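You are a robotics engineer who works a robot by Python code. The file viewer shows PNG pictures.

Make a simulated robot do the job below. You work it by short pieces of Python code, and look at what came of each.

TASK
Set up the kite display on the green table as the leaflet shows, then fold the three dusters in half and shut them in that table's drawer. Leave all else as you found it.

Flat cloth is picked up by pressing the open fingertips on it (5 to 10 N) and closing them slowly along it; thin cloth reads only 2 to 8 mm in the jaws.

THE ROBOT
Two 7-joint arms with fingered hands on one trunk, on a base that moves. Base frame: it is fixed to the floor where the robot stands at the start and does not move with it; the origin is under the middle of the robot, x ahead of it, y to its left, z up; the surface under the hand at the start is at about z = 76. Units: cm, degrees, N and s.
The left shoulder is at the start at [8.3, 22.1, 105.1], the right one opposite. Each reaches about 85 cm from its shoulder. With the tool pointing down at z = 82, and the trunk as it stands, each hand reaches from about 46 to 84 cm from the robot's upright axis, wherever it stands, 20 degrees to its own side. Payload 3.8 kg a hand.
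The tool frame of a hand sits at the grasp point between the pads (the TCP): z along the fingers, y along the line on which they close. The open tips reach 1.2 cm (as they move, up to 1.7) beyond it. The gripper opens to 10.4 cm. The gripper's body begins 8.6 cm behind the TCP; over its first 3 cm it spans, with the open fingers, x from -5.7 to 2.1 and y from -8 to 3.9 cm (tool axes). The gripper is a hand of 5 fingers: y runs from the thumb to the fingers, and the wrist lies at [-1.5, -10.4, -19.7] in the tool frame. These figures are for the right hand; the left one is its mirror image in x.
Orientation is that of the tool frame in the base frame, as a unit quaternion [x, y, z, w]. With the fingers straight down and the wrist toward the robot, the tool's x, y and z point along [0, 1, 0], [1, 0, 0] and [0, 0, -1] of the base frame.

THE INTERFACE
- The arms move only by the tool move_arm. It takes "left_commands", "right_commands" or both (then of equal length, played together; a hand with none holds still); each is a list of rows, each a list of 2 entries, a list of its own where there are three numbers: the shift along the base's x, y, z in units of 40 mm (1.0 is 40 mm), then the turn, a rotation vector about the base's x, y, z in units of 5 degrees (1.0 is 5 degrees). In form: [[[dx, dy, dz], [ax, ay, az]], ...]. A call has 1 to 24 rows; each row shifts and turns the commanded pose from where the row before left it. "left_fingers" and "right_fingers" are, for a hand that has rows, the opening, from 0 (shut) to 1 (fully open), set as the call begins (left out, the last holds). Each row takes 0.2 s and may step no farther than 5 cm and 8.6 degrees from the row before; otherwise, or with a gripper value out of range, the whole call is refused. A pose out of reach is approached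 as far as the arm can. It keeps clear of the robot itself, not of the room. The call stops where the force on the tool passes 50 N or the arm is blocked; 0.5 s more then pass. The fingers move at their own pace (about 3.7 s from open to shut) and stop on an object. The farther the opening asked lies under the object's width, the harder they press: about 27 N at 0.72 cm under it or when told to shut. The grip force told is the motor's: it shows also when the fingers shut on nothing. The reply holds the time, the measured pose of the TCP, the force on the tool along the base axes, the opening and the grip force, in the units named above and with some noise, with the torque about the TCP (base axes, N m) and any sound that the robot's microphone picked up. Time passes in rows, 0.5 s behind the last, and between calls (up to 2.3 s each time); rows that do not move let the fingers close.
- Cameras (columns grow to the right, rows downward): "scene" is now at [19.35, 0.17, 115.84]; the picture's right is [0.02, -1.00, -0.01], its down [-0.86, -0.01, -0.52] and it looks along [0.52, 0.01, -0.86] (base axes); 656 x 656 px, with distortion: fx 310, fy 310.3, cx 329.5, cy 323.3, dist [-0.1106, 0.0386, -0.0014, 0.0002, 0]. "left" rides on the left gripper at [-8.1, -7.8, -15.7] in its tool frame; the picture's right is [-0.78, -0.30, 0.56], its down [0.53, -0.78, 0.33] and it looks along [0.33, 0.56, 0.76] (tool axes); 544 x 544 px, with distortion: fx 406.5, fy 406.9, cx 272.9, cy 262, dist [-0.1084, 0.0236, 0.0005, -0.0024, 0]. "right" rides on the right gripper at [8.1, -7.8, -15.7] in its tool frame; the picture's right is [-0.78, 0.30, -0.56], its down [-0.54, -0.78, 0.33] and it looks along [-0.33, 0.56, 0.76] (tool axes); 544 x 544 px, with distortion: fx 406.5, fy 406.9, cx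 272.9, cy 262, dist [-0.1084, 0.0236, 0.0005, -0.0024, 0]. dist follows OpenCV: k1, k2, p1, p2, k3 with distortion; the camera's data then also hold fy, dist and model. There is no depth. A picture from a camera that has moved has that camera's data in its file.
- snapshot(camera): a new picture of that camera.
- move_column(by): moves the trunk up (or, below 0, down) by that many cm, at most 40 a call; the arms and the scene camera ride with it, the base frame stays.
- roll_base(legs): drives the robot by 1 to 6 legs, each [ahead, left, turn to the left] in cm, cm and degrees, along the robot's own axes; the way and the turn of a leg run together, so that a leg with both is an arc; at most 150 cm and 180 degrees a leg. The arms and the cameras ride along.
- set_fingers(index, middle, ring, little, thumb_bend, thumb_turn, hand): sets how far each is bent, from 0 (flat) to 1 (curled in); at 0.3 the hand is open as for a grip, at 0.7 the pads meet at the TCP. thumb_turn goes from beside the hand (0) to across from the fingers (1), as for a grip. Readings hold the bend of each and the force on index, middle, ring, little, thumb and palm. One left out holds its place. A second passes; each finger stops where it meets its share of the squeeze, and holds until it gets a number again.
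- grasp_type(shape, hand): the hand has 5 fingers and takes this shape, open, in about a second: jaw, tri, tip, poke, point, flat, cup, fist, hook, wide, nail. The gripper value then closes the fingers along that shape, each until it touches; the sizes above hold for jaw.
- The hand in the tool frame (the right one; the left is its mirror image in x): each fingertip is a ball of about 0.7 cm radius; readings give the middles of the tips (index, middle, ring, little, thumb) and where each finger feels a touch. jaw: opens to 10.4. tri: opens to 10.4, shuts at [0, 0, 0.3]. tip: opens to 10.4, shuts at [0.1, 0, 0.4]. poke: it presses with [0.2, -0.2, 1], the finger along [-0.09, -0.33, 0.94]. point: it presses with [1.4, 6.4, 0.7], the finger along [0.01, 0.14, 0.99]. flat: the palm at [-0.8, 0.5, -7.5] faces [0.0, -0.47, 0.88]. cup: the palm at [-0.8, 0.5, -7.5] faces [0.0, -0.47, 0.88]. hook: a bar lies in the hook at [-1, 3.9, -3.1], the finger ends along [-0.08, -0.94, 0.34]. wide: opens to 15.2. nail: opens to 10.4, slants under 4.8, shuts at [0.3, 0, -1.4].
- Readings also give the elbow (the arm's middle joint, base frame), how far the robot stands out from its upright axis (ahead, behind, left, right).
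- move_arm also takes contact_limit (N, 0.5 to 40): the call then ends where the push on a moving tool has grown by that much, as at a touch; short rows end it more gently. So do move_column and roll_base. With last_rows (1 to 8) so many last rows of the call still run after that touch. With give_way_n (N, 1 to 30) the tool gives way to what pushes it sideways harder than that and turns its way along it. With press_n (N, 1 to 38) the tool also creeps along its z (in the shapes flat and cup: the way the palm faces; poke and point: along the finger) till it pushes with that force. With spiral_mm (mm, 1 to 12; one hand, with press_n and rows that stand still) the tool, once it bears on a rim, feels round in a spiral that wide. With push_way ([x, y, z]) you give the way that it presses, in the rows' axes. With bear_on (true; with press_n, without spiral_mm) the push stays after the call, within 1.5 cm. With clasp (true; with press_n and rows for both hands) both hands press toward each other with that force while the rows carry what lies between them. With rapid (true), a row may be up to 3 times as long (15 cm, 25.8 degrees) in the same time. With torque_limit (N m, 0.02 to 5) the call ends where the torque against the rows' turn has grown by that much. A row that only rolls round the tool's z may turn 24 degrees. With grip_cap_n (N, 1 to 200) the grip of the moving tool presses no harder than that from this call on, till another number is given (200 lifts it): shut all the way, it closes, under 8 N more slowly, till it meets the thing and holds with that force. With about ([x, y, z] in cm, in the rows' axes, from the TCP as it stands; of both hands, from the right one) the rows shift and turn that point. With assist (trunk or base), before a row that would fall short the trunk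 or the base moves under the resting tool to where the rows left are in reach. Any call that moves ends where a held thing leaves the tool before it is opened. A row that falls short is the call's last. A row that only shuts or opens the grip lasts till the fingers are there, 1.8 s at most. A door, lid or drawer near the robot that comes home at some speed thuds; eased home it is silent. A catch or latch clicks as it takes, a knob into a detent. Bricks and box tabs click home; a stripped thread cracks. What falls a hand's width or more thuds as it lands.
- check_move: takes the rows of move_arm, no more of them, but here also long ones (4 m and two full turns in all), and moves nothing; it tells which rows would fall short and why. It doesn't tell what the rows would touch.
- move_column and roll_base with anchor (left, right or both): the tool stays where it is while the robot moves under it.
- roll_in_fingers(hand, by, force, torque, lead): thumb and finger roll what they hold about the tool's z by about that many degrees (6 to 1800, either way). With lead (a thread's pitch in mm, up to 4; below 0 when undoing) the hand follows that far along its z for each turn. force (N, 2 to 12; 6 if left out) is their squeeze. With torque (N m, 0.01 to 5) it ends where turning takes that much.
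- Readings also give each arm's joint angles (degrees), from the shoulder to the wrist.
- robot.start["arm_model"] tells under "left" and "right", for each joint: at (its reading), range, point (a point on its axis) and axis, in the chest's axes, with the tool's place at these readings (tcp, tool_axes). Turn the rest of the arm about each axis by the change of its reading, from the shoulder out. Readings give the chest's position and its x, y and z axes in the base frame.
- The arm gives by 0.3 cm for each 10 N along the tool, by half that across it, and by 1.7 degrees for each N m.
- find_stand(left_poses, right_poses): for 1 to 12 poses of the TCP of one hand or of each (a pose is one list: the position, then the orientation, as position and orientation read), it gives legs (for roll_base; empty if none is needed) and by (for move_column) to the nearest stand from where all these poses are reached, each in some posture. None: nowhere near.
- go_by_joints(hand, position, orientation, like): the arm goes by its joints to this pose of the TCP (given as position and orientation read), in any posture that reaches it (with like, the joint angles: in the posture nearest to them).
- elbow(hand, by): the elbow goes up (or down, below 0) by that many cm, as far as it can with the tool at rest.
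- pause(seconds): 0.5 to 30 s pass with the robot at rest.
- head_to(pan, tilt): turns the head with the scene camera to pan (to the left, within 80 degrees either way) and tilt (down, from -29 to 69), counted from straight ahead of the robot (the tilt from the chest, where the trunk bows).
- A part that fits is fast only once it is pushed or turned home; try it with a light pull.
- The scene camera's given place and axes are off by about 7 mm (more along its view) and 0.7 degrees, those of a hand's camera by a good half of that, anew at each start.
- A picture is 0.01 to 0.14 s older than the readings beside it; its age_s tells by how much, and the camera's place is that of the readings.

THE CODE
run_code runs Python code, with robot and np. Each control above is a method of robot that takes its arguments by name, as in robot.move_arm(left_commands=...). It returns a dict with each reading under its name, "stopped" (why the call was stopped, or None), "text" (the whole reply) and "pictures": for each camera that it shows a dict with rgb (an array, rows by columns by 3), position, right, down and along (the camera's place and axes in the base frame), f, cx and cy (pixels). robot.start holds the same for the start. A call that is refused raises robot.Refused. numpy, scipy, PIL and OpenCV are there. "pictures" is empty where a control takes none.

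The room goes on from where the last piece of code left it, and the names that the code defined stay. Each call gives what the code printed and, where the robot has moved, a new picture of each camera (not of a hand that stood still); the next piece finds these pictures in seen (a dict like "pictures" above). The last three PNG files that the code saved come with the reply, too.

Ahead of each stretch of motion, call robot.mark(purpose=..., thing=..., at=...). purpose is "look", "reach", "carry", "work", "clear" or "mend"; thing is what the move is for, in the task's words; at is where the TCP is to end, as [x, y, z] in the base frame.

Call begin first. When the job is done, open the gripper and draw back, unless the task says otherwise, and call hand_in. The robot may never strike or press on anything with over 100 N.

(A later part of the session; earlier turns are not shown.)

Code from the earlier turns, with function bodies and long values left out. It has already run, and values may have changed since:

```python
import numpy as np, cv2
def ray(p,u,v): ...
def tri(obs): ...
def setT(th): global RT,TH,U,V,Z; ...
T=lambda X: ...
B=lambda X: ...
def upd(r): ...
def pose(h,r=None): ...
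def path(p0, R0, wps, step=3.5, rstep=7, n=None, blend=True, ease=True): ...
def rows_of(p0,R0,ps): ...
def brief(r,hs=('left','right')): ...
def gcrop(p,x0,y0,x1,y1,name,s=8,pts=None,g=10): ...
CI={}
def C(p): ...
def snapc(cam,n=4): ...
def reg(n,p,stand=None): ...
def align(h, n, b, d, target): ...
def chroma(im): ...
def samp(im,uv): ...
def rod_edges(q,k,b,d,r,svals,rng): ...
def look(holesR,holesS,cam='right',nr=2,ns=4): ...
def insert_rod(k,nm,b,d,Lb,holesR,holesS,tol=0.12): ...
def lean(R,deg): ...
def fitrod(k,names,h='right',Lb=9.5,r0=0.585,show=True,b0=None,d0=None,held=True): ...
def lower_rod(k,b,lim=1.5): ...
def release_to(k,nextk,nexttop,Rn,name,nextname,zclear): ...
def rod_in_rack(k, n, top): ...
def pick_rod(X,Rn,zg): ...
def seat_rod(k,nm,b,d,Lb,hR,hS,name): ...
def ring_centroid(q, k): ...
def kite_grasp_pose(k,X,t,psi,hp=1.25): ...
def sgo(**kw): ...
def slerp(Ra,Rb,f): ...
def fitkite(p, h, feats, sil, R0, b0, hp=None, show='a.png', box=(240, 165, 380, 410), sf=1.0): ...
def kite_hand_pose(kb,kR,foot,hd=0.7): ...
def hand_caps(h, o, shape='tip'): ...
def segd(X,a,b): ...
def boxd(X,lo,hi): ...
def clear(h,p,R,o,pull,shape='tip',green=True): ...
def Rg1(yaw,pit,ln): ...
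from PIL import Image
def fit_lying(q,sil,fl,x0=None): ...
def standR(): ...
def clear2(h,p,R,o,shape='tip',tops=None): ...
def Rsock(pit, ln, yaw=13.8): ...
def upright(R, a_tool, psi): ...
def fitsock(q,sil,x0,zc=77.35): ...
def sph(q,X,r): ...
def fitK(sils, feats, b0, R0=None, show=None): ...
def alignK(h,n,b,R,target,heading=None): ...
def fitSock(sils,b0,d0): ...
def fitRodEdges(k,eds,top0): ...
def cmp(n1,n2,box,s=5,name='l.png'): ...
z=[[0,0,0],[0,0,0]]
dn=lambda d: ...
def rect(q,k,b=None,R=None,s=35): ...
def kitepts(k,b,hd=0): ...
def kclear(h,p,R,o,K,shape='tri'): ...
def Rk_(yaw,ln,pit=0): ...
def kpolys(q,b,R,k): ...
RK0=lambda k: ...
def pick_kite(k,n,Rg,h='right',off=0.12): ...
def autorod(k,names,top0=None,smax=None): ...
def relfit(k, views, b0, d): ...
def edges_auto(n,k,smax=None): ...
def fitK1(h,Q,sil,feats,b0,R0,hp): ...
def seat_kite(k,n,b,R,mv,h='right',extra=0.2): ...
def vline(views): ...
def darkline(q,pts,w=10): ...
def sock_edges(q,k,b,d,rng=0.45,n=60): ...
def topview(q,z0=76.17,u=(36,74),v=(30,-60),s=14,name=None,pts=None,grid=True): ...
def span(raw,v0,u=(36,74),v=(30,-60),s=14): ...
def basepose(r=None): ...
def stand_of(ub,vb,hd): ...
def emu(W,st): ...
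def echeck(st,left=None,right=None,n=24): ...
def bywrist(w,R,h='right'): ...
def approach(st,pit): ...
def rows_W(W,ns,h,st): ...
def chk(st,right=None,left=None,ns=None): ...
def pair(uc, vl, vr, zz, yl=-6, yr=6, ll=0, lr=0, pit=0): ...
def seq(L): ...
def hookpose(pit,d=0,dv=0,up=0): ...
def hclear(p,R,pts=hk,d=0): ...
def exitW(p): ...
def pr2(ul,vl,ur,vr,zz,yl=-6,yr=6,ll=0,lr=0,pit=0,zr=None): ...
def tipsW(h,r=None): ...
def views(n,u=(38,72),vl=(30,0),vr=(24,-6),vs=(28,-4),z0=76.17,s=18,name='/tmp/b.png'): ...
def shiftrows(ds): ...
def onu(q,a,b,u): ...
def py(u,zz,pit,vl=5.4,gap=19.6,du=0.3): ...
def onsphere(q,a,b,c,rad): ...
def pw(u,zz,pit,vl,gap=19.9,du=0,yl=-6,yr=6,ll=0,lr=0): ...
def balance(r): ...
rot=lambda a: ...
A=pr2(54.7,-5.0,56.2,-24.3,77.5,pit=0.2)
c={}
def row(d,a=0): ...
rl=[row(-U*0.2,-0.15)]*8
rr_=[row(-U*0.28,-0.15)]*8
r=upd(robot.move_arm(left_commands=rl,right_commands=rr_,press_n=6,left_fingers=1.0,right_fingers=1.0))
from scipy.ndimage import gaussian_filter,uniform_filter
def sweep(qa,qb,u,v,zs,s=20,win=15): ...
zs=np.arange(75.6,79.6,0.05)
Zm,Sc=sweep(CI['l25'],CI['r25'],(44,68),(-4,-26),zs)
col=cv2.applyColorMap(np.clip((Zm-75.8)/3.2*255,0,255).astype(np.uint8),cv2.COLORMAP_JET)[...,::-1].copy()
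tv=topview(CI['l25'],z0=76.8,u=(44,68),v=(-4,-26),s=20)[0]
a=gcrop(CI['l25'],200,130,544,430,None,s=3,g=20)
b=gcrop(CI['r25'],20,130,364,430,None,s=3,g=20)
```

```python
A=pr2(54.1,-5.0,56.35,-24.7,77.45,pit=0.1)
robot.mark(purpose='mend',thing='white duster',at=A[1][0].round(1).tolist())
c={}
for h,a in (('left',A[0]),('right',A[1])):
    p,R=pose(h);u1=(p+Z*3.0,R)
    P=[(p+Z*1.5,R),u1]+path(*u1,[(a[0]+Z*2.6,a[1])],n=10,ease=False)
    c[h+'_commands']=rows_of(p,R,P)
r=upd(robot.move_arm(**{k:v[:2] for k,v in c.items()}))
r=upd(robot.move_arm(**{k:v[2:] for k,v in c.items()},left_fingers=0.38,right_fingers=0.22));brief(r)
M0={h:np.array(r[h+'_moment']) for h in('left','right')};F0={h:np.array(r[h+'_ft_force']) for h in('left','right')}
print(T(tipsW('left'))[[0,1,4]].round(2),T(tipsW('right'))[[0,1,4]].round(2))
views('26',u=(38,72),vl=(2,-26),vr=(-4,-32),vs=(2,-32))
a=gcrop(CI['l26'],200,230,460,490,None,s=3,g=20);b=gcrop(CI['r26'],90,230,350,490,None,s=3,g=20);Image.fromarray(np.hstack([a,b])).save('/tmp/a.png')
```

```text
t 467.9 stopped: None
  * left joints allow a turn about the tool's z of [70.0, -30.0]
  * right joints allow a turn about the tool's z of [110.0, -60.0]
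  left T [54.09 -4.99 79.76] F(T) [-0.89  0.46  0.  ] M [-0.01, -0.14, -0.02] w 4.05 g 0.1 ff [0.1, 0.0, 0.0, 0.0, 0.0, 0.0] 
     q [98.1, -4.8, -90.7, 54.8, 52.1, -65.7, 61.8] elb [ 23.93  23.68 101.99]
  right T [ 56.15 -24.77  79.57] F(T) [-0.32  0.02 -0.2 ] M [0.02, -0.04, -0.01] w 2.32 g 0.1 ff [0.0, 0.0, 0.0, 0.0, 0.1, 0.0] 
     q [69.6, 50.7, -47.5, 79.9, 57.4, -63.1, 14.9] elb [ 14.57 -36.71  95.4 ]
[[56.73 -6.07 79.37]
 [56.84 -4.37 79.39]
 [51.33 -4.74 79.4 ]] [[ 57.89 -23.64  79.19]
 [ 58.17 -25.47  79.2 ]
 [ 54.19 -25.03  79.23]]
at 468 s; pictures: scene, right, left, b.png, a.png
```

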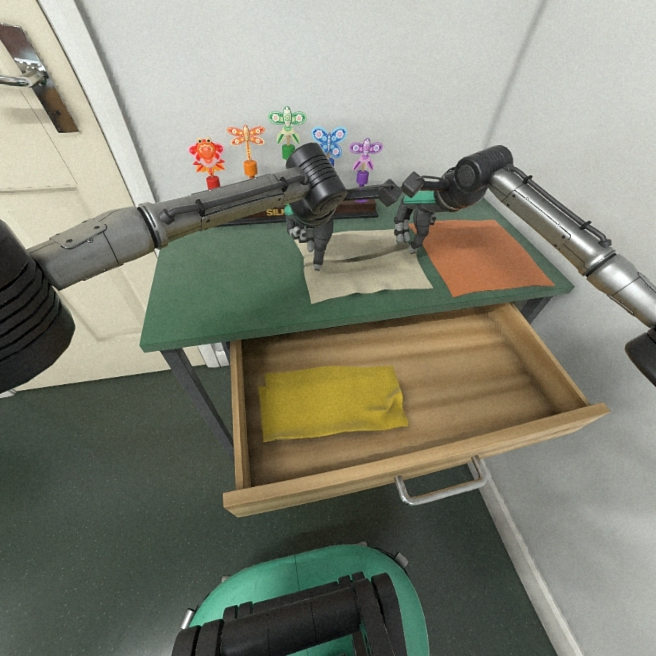

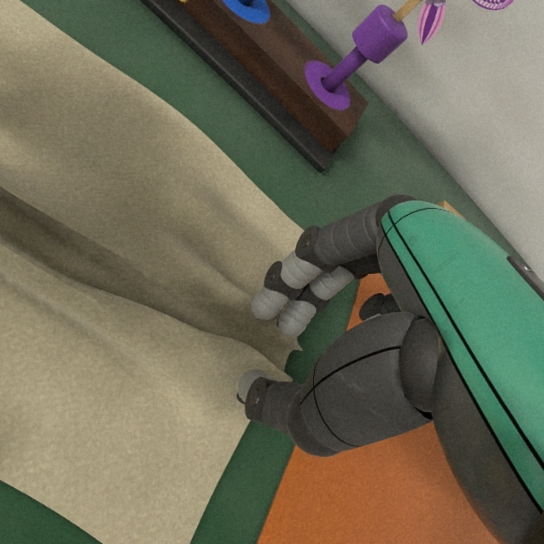

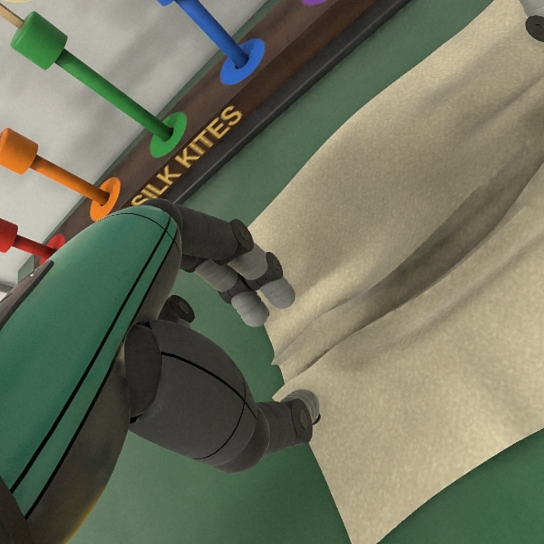

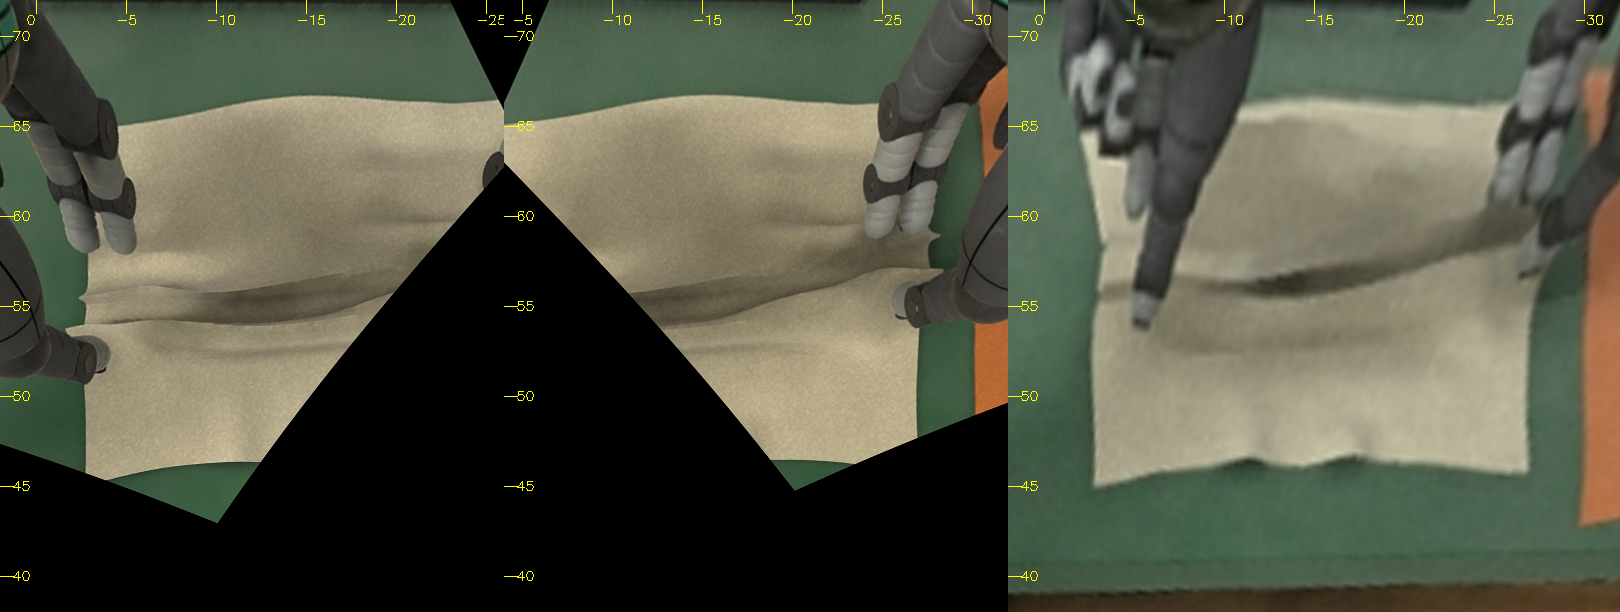

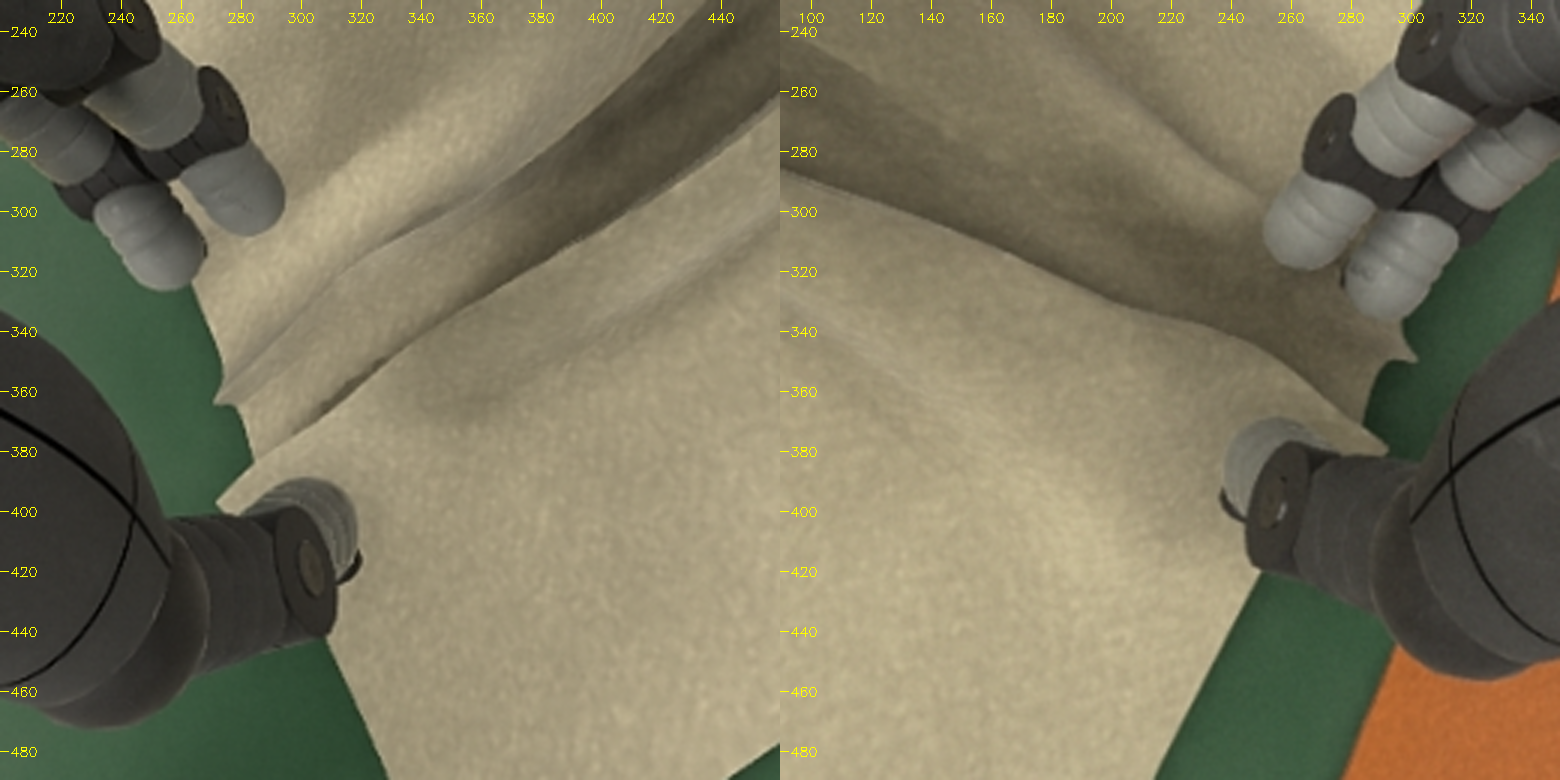

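```python
gcrop(CI['s26'],295,235,435,285,'/tmp/a.png',s=10)
a=gcrop(CI['l25'],210,300,290,390,None,s=8,g=10);b=gcrop(CI['r25'],300,270,380,360,None,s=8,g=10);Image.fromarray(np.hstack([a,b])).save('/tmp/b.png')
for nm,ob in dict(BL=[(CI['l26'],271.5,363),(CI['l25'],234,336.5)],BR=[(CI['r26'],302,350),(CI['r25'],346.5,316.5)]).items():
    X,res=tri(ob);print(nm,T(X).round(2),res.round(2))
def onv(q,a,b,v):
    o,d=ray(q,a,b);return T(o+d*(v-o@V)/(d@V))
print('AL',onv(CI['l26'],272,397,-2.7).round(2),'BL',onv(CI['l26'],271.5,363,-2.8).round(2),'AR',onv(CI['r26'],292,379,-27.3).round(2),'BR',onv(CI['r26'],302,350,-27.5).round(2))
```

```text
BL [55.58 -2.27 75.96] [0.02 0.02]
BR [ 58.73 -28.03  76.53] [0.01 0.01]
AL [53.   -2.7  78.05] BL [55.11 -2.8  76.93] AR [ 56.15 -27.3   78.03] BR [ 58.19 -27.5   77.45]
at 468 s; pictures: a.png, b.png
```

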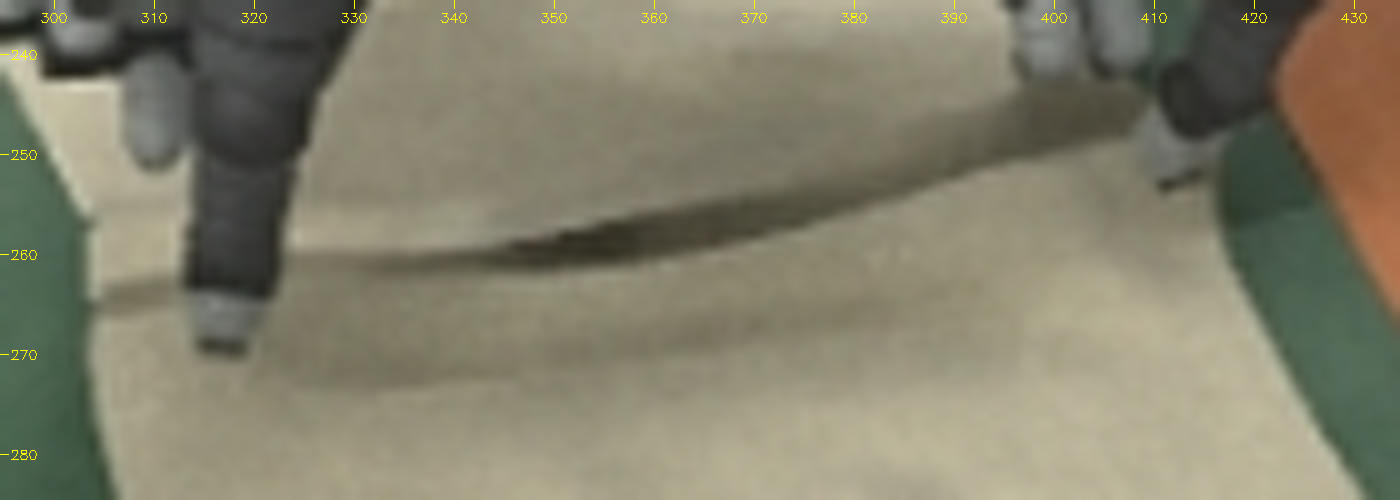

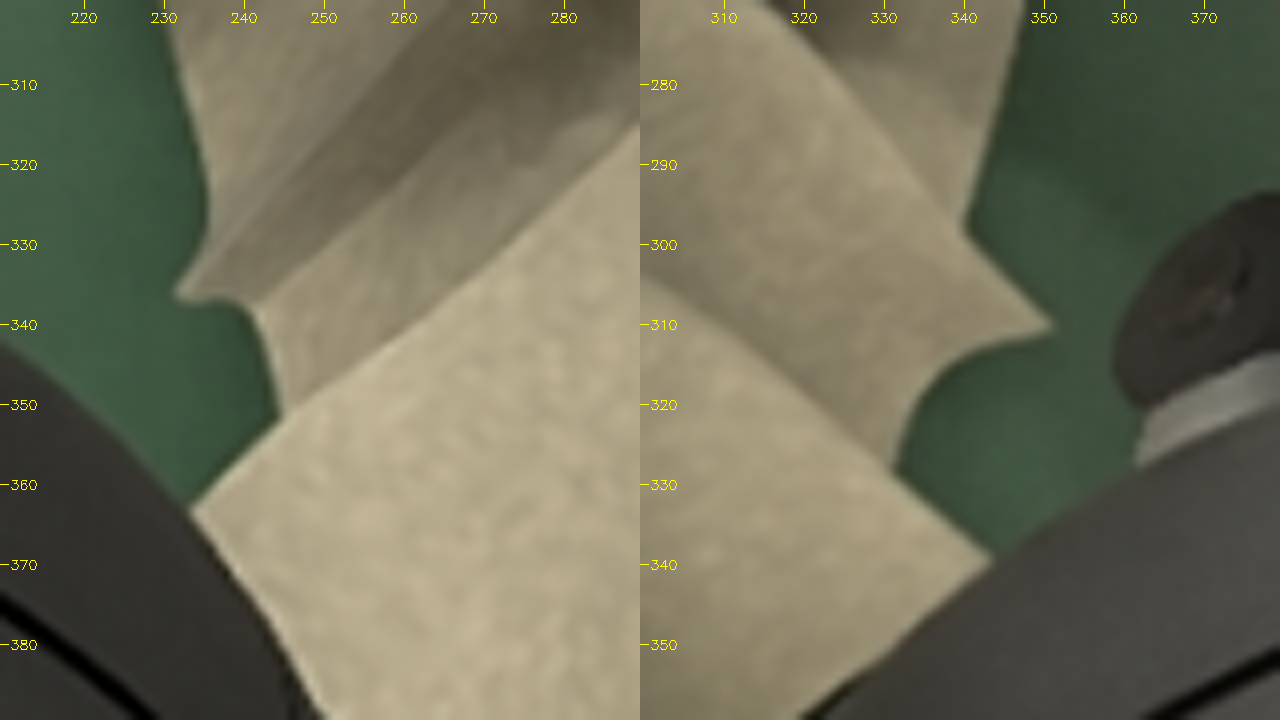

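```python
pl,Rl=pose('left');prr,Rr=pose('right')
rl=shiftrows([-Z*(pl[2]-77.3)/3]*3)+[z];rr_=shiftrows([-Z*(prr[2]-77.35)/3]*3)+[z]
r=upd(robot.move_arm(left_commands=rl[:3],right_commands=rr_[:3]))
r=upd(robot.move_arm(left_commands=[z]*2,right_commands=[z]*2,press_n=5));brief(r);balance(r)
robot.mark(purpose='work',thing='white duster',at=pose('right')[0].round(1).tolist())
r=upd(robot.move_arm(left_commands=[z]*5,right_commands=[z]*5,press_n=5,left_fingers=0,right_fingers=0,grip_cap_n=10));brief(r);print(r['left_fingertips'],r['right_fingertips'])
views('27',u=(38,72),vl=(2,-26),vr=(-4,-32),vs=(2,-32))
a=gcrop(CI['l27'],200,260,380,440,None,s=4,g=20);b=gcrop(CI['r27'],170,260,350,440,None,s=4,g=20);Image.fromarray(np.hstack([a,b])).save('/tmp/a.png')
```

```text
t 470.0 stopped: None
  * left_mean force [-0.51, -0.16, 2.1]
  * right_mean force [0.34, -0.15, 2.21]
  * left joints allow a turn about the tool's z of [60.0, -30.0]
  * right joints allow a turn about the tool's z of [110.0, -60.0]
  left T [54.02 -5.02 77.05] F(T) [-0.48 -0.13  3.8 ] M [0.03, 0.02, 0.03] w 4.07 g 0.1 ff [0.1, 0.0, 0.0, 0.0, 0.3, 0.0] 
     q [95.3, -5.7, -91.6, 52.8, 50.1, -63.4, 62.4] elb [ 23.63  23.15 100.59]
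  right T [ 56.18 -24.74  77.2 ] F(T) [-0.15 -0.37  4.  ] M [0.01, -0.05, -0.01] w 2.42 g 0.1 ff [0.1, 0.1, 0.0, 0.0, 0.0, 0.0] 
     q [67.4, 50.0, -47.9, 78.8, 56.3, -60.1, 14.8] elb [ 14.38 -36.4   94.5 ]
left Fz 3.8 centre of push (-1 thumb..+1 fingers) -1.41 pitch 0.28
right Fz 4.2 centre of push (-1 thumb..+1 fingers) 0.03 pitch 0.14
t 473.5 stopped: None
  * left_mean force [2.02, -0.46, 5.1]
  * right_mean force [-0.41, -0.57, 4.88]
  * left joints allow a turn about the tool's z of [60.0, -30.0]
  * right joints allow a turn about the tool's z of [110.0, -60.0]
  left T [54.05 -4.96 77.13] F(T) [ 1.99 -1.22  5.1 ] M [0.08, -0.07, 0.02] w 0.0 g 9.9 ff [0.1, 0.1, 0.1, 0.0, 0.0, 0.0] 
     q [95.4, -5.5, -91.6, 53.1, 49.9, -63.4, 62.5] elb [ 23.65  23.22 100.59]
  right T [ 56.19 -24.69  77.29] F(T) [-0.63  0.03  4.8 ] M [-0.04, 0.01, 0.01] w 0.0 g 10.1 ff [0.0, 0.0, 0.0, 0.0, 0.1, 0.1] 
     q [67.5, 49.9, -47.9, 78.7, 56.4, -60.3, 14.7] elb [ 14.38 -36.4   94.5 ]
[[-1.0, 0.01, 0.4], [0.78, 0.23, 0.36], [2.51, -0.39, -6.6], [3.73, -0.48, -7.0], [-0.08, -1.31, 0.32]] [[0.93, 0.88, 0.38], [-0.89, 0.45, 0.46], [-2.46, -0.4, -6.58], [-3.75, -0.57, -7.03], [0.01, -0.77, 0.35]]
at 476 s; pictures: scene, right, left, b.png, a.png
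```

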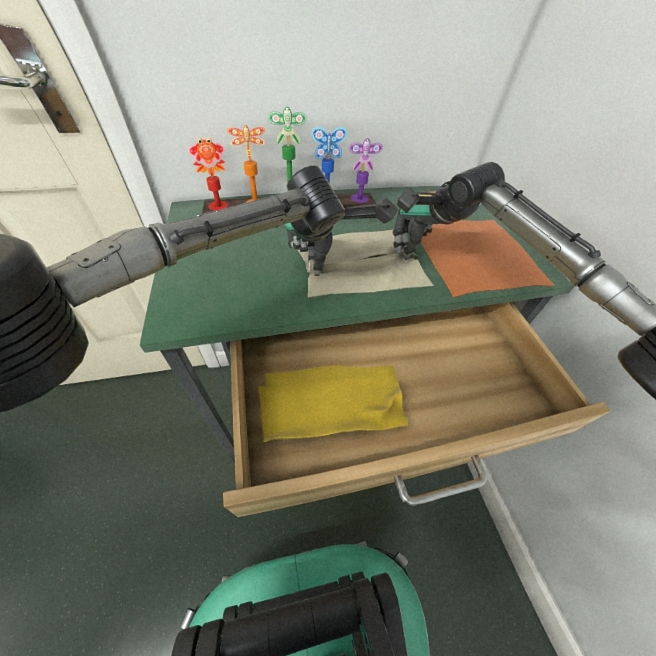

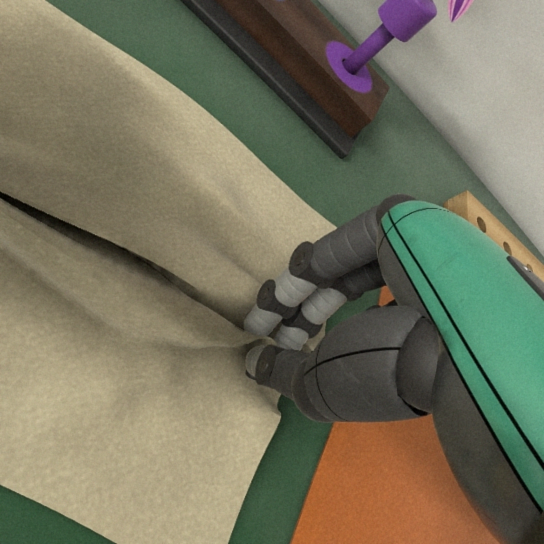

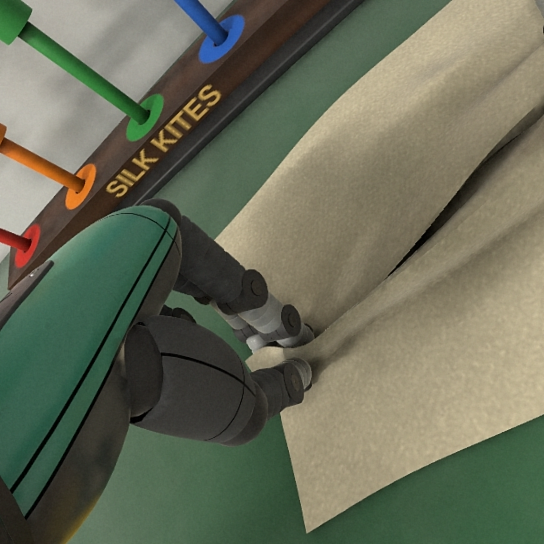

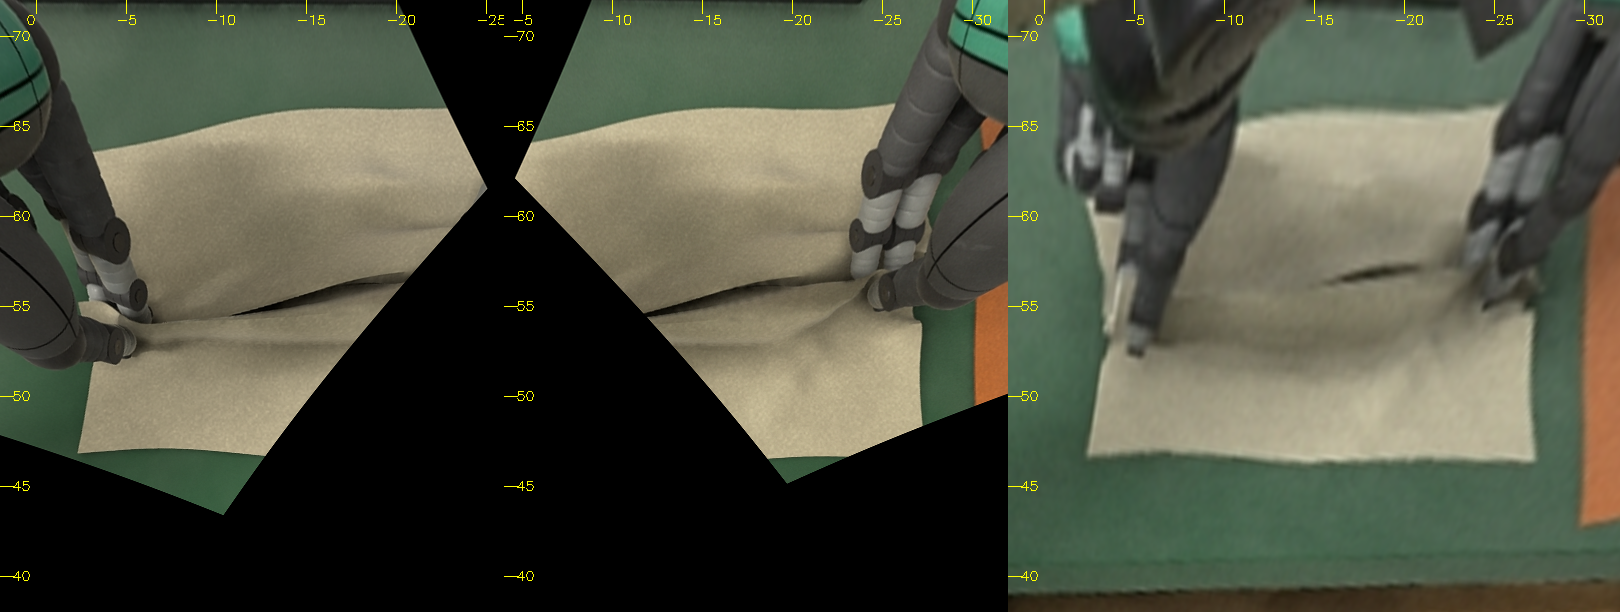

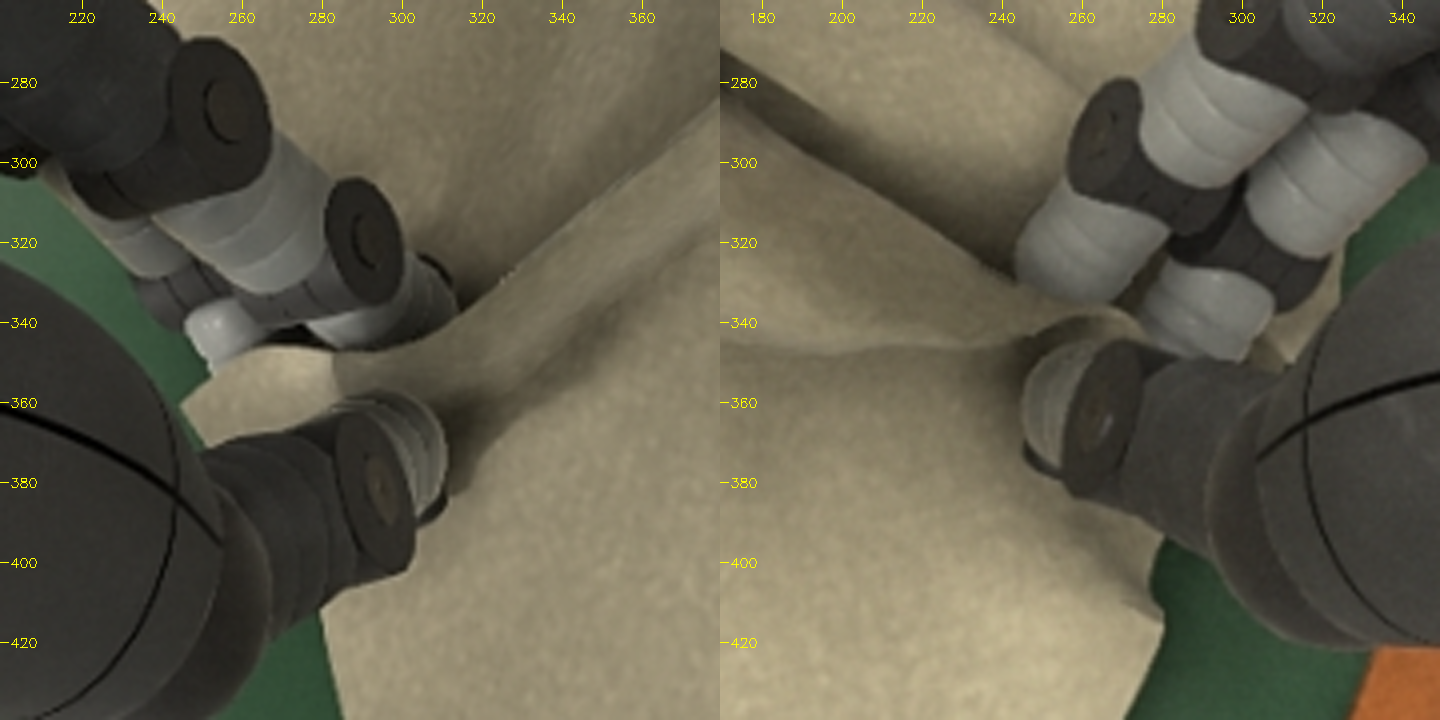

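```python
robot.mark(purpose='work',thing='white duster',at=(pose('right')[0]+Z*12.5).round(1).tolist())
rows=shiftrows([Z*d for d in [.4,.5,.8,1.0,.6]])
r=upd(robot.move_arm(left_commands=rows,right_commands=rows));brief(r);print(r['left_fingertips'],r['right_fingertips'])
for c_,k in (('scene','s'),('left','l'),('right','r')): reg(k+'28',snapc(c_,1))
a=gcrop(CI['l28'],200,260,380,440,None,s=4,g=20);b=gcrop(CI['r28'],170,260,350,440,None,s=4,g=20);Image.fromarray(np.hstack([a,b])).save('/tmp/a.png')
gcrop(CI['s28'],290,210,450,310,'/tmp/c.png',s=8)
```

```text
t 477.6 stopped: None
  * left joints allow a turn about the tool's z of [70.0, -30.0]
  * right joints allow a turn about the tool's z of [110.0, -60.0]
  left T [54.1  -5.02 80.09] F(T) [-0.39 -0.71  0.2 ] M [0.01, -0.04, 0.03] w 0.0 g 9.8 ff [0.0, 0.1, 0.0, 0.0, 0.0, 0.0] 
     q [97.7, -4.8, -89.3, 54.9, 51.1, -66.5, 61.3] elb [ 23.94  23.66 101.81]
  right T [ 56.16 -24.72  80.35] F(T) [-0.23  0.52 -0.1 ] M [0.02, 0.0, 0.0] w 0.0 g 10.1 ff [0.0, 0.0, 0.1, 0.0, 0.0, 0.0] 
     q [69.9, 50.5, -46.7, 80.3, 57.3, -64.3, 14.8] elb [ 14.61 -36.59  95.41]
[[-0.9, 0.11, 0.42], [0.76, 0.14, 0.4], [2.51, -0.39, -6.6], [3.73, -0.48, -7.0], [-0.16, -1.3, 0.32]] [[0.93, 0.88, 0.38], [-0.89, 0.45, 0.46], [-2.46, -0.4, -6.58], [-3.75, -0.57, -7.03], [-0.06, -0.68, 0.39]]
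at 478 s; pictures: scene, right, left, a.png, c.png
```

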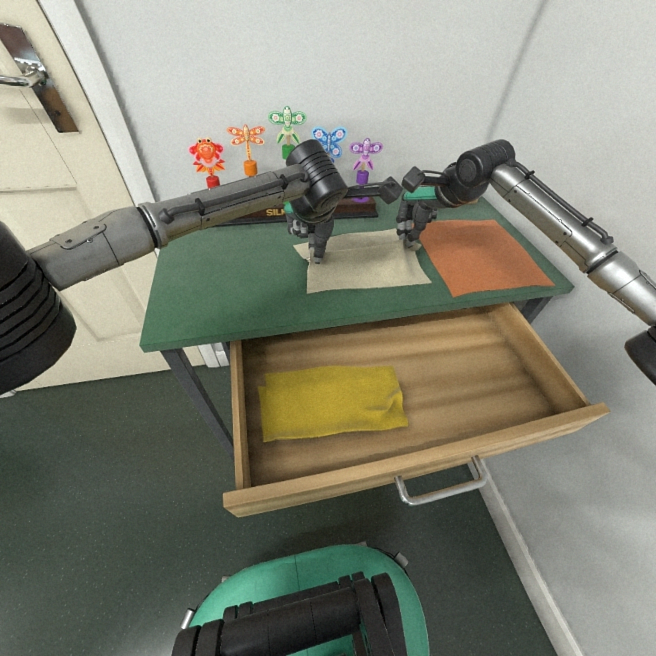

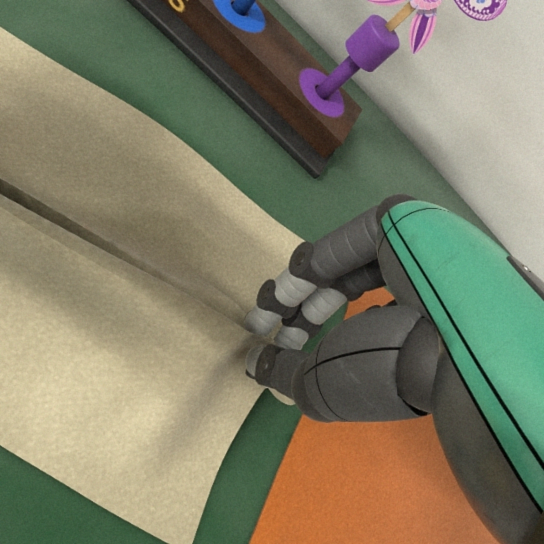

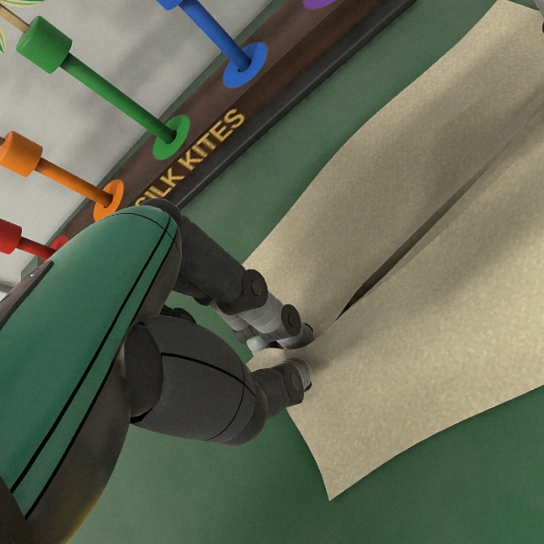

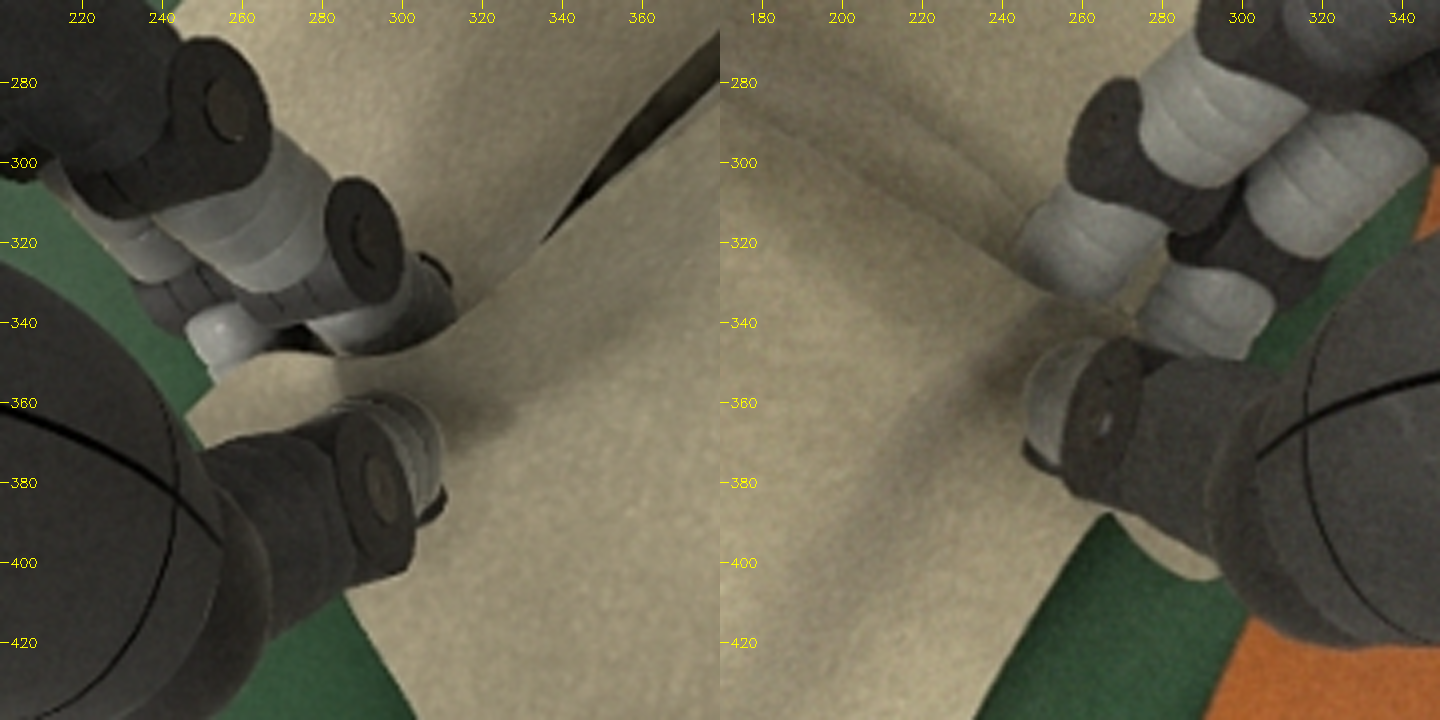

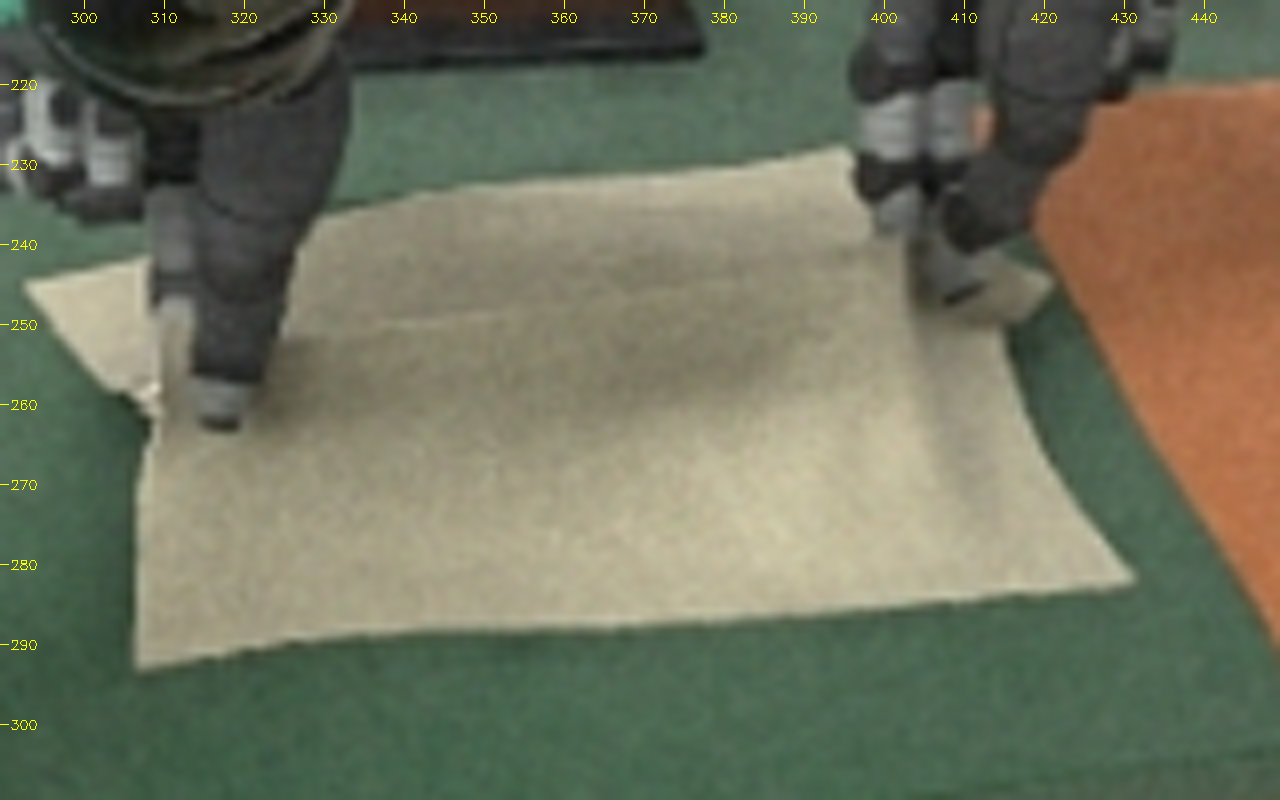

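```python
robot.mark(purpose='mend',thing='white duster',at=B([56.1,-24.6,77.3]).round(1).tolist())
prr,Rr=pose('right')
r=upd(robot.move_arm(right_commands=shiftrows([-Z*0.5+V*0.15,-Z*0.4])))
r=upd(robot.move_arm(right_commands=shiftrows([Z*0,Z*0,-Z*0.2,-Z*0.3,-Z*0.4,-Z*0.5,-Z*0.4]),right_fingers=0.38));brief(r,['right'])
for c_,k in (('scene','s'),('right','r')): reg(k+'29',snapc(c_,1))
gcrop(CI['r29'],150,240,370,460,'/tmp/a.png',s=4,g=20)
gcrop(CI['s29'],290,210,450,310,'/tmp/c.png',s=8)
```

```text
t 481.0 stopped: None
  * right joints allow a turn about the tool's z of [110.0, -60.0]
  right T [ 56.19 -24.63  77.59] F(T) [-0.13 -0.06  0.1 ] M [0.0, 0.0, 0.0] w 3.91 g 0.1 ff [0.1, 0.2, 0.0, 0.0, 0.0, 0.1] 
     q [67.5, 49.7, -47.1, 79.0, 56.1, -61.2, 14.7] elb [ 14.39 -36.28  94.5 ]
at 481 s; pictures: scene, right, a.png, c.png
```

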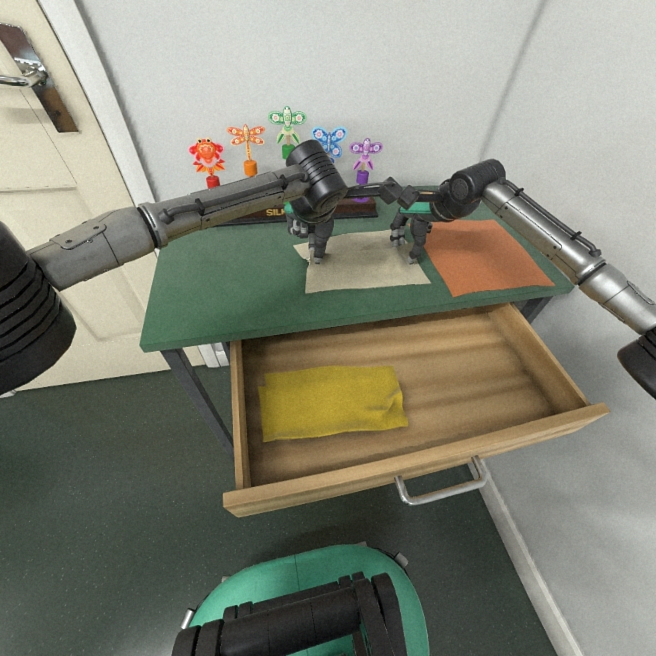

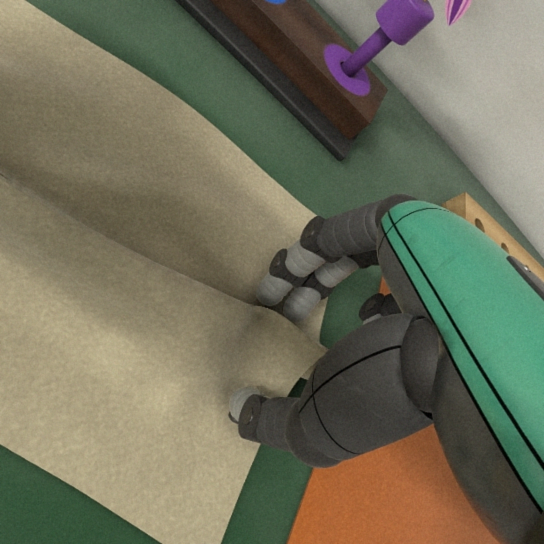

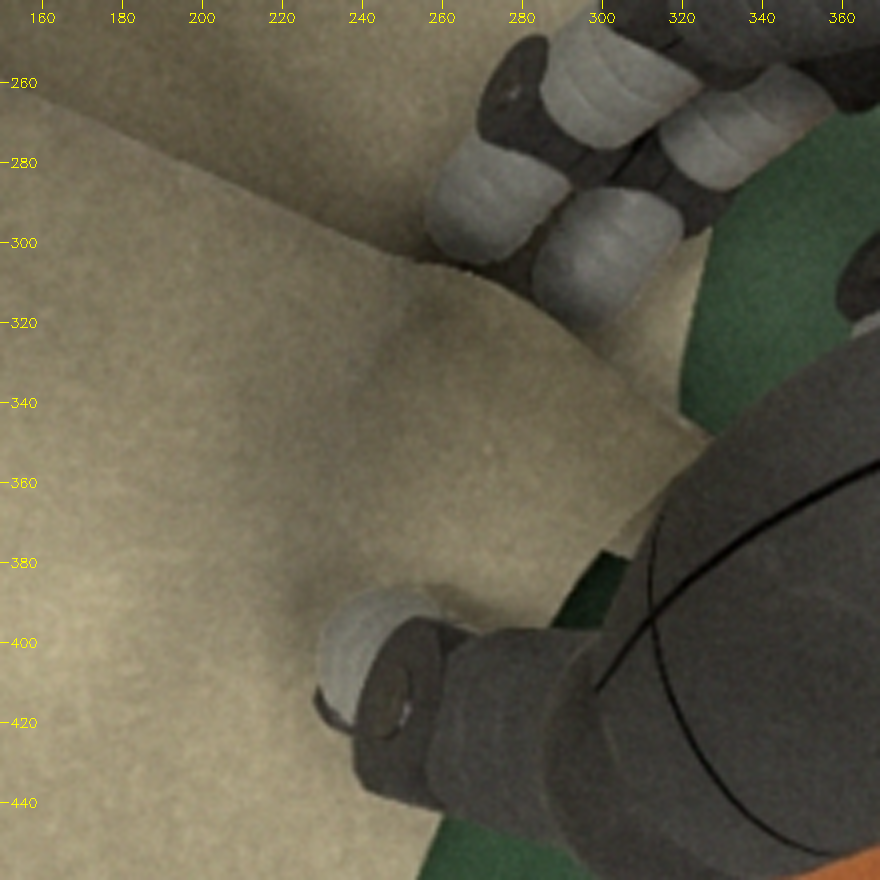

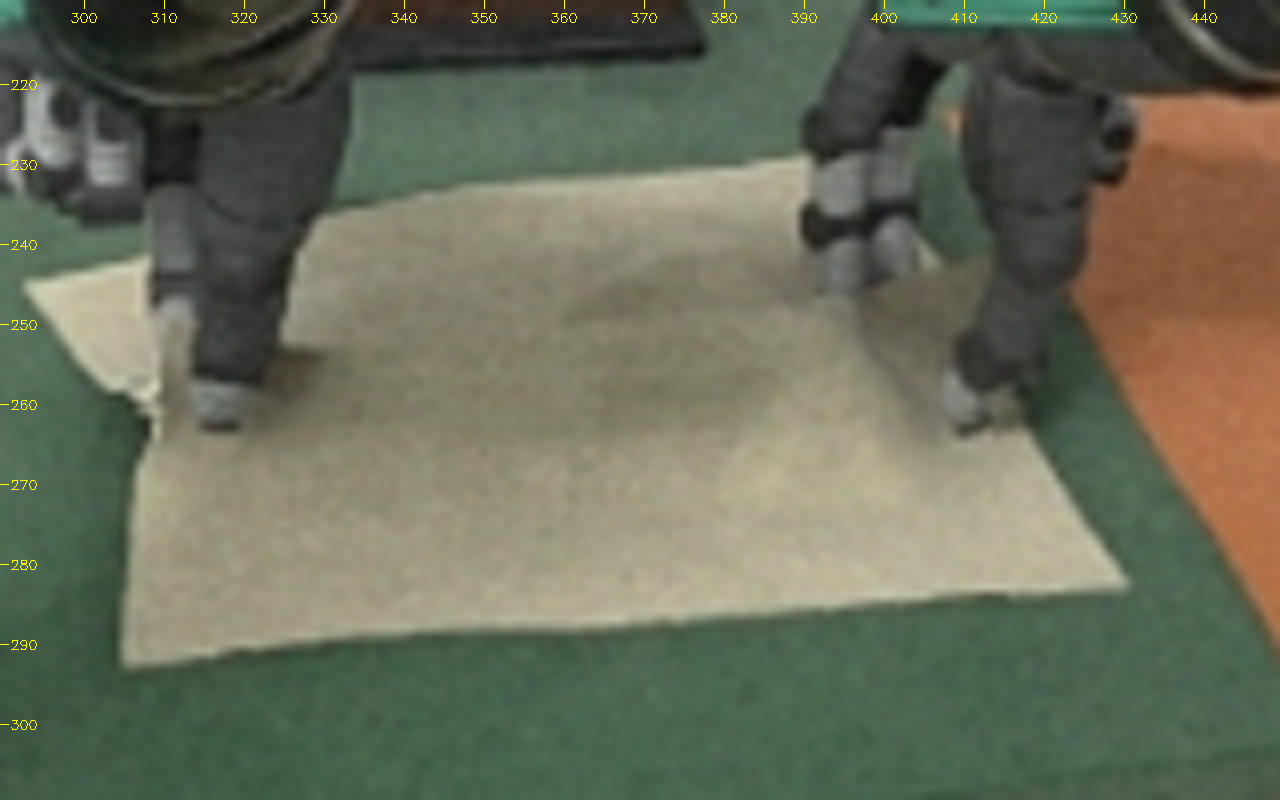

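```python
r=upd(robot.move_arm(right_commands=[z]*3,press_n=6));brief(r,['right'])
r=upd(robot.move_arm(right_commands=[z]*5,press_n=6,right_fingers=0,grip_cap_n=10));brief(r,['right']);print(r['right_fingertips'])
for c_,k in (('scene','s'),('right','r'),('left','l')): reg(k+'30',snapc(c_,1))
a=gcrop(CI['l30'],200,260,380,440,None,s=4,g=20);b=gcrop(CI['r30'],170,260,350,440,None,s=4,g=20);Image.fromarray(np.hstack([a,b])).save('/tmp/a.png')
gcrop(CI['s30'],290,210,450,310,'/tmp/c.png',s=8)
```

```text
t 481.9 stopped: None
  * left_mean force [-0.28, -0.16, 0.17]
  * right_mean force [-0.11, -0.32, 1.86]
  * right joints allow a turn about the tool's z of [110.0, -60.0]
  right T [ 56.2  -24.6   77.21] F(T) [ 0.32 -0.56  5.  ] M [-0.04, 0.08, 0.0] w 3.95 g 0.1 ff [0.1, 0.0, 0.0, 0.0, 0.1, 0.0] 
     q [67.0, 49.6, -47.2, 78.8, 55.9, -60.5, 14.7] elb [ 14.4  -36.3   94.41]
t 485.4 stopped: None
  * left_mean force [-0.58, -0.25, -0.07]
  * right_mean force [1.22, 1.18, 5.46]
  * right joints allow a turn about the tool's z of [110.0, -60.0]
  right T [ 56.37 -24.43  77.13] F(T) [2.44 1.83 5.8 ] M [-0.01, -0.04, 0.05] w 0.85 g 9.9 ff [0.1, 0.0, 0.0, 0.1, 0.0, 0.0] 
     q [67.0, 49.4, -47.1, 78.7, 55.7, -60.1, 14.6] elb [ 14.44 -36.21  94.3 ]
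[[0.83, 1.06, 0.21], [-1.03, 0.31, 0.38], [-2.55, -0.53, -6.48], [-3.67, -0.59, -6.98], [0.15, -0.64, 0.11]]
at 485 s; pictures: scene, right, a.png, c.png
```

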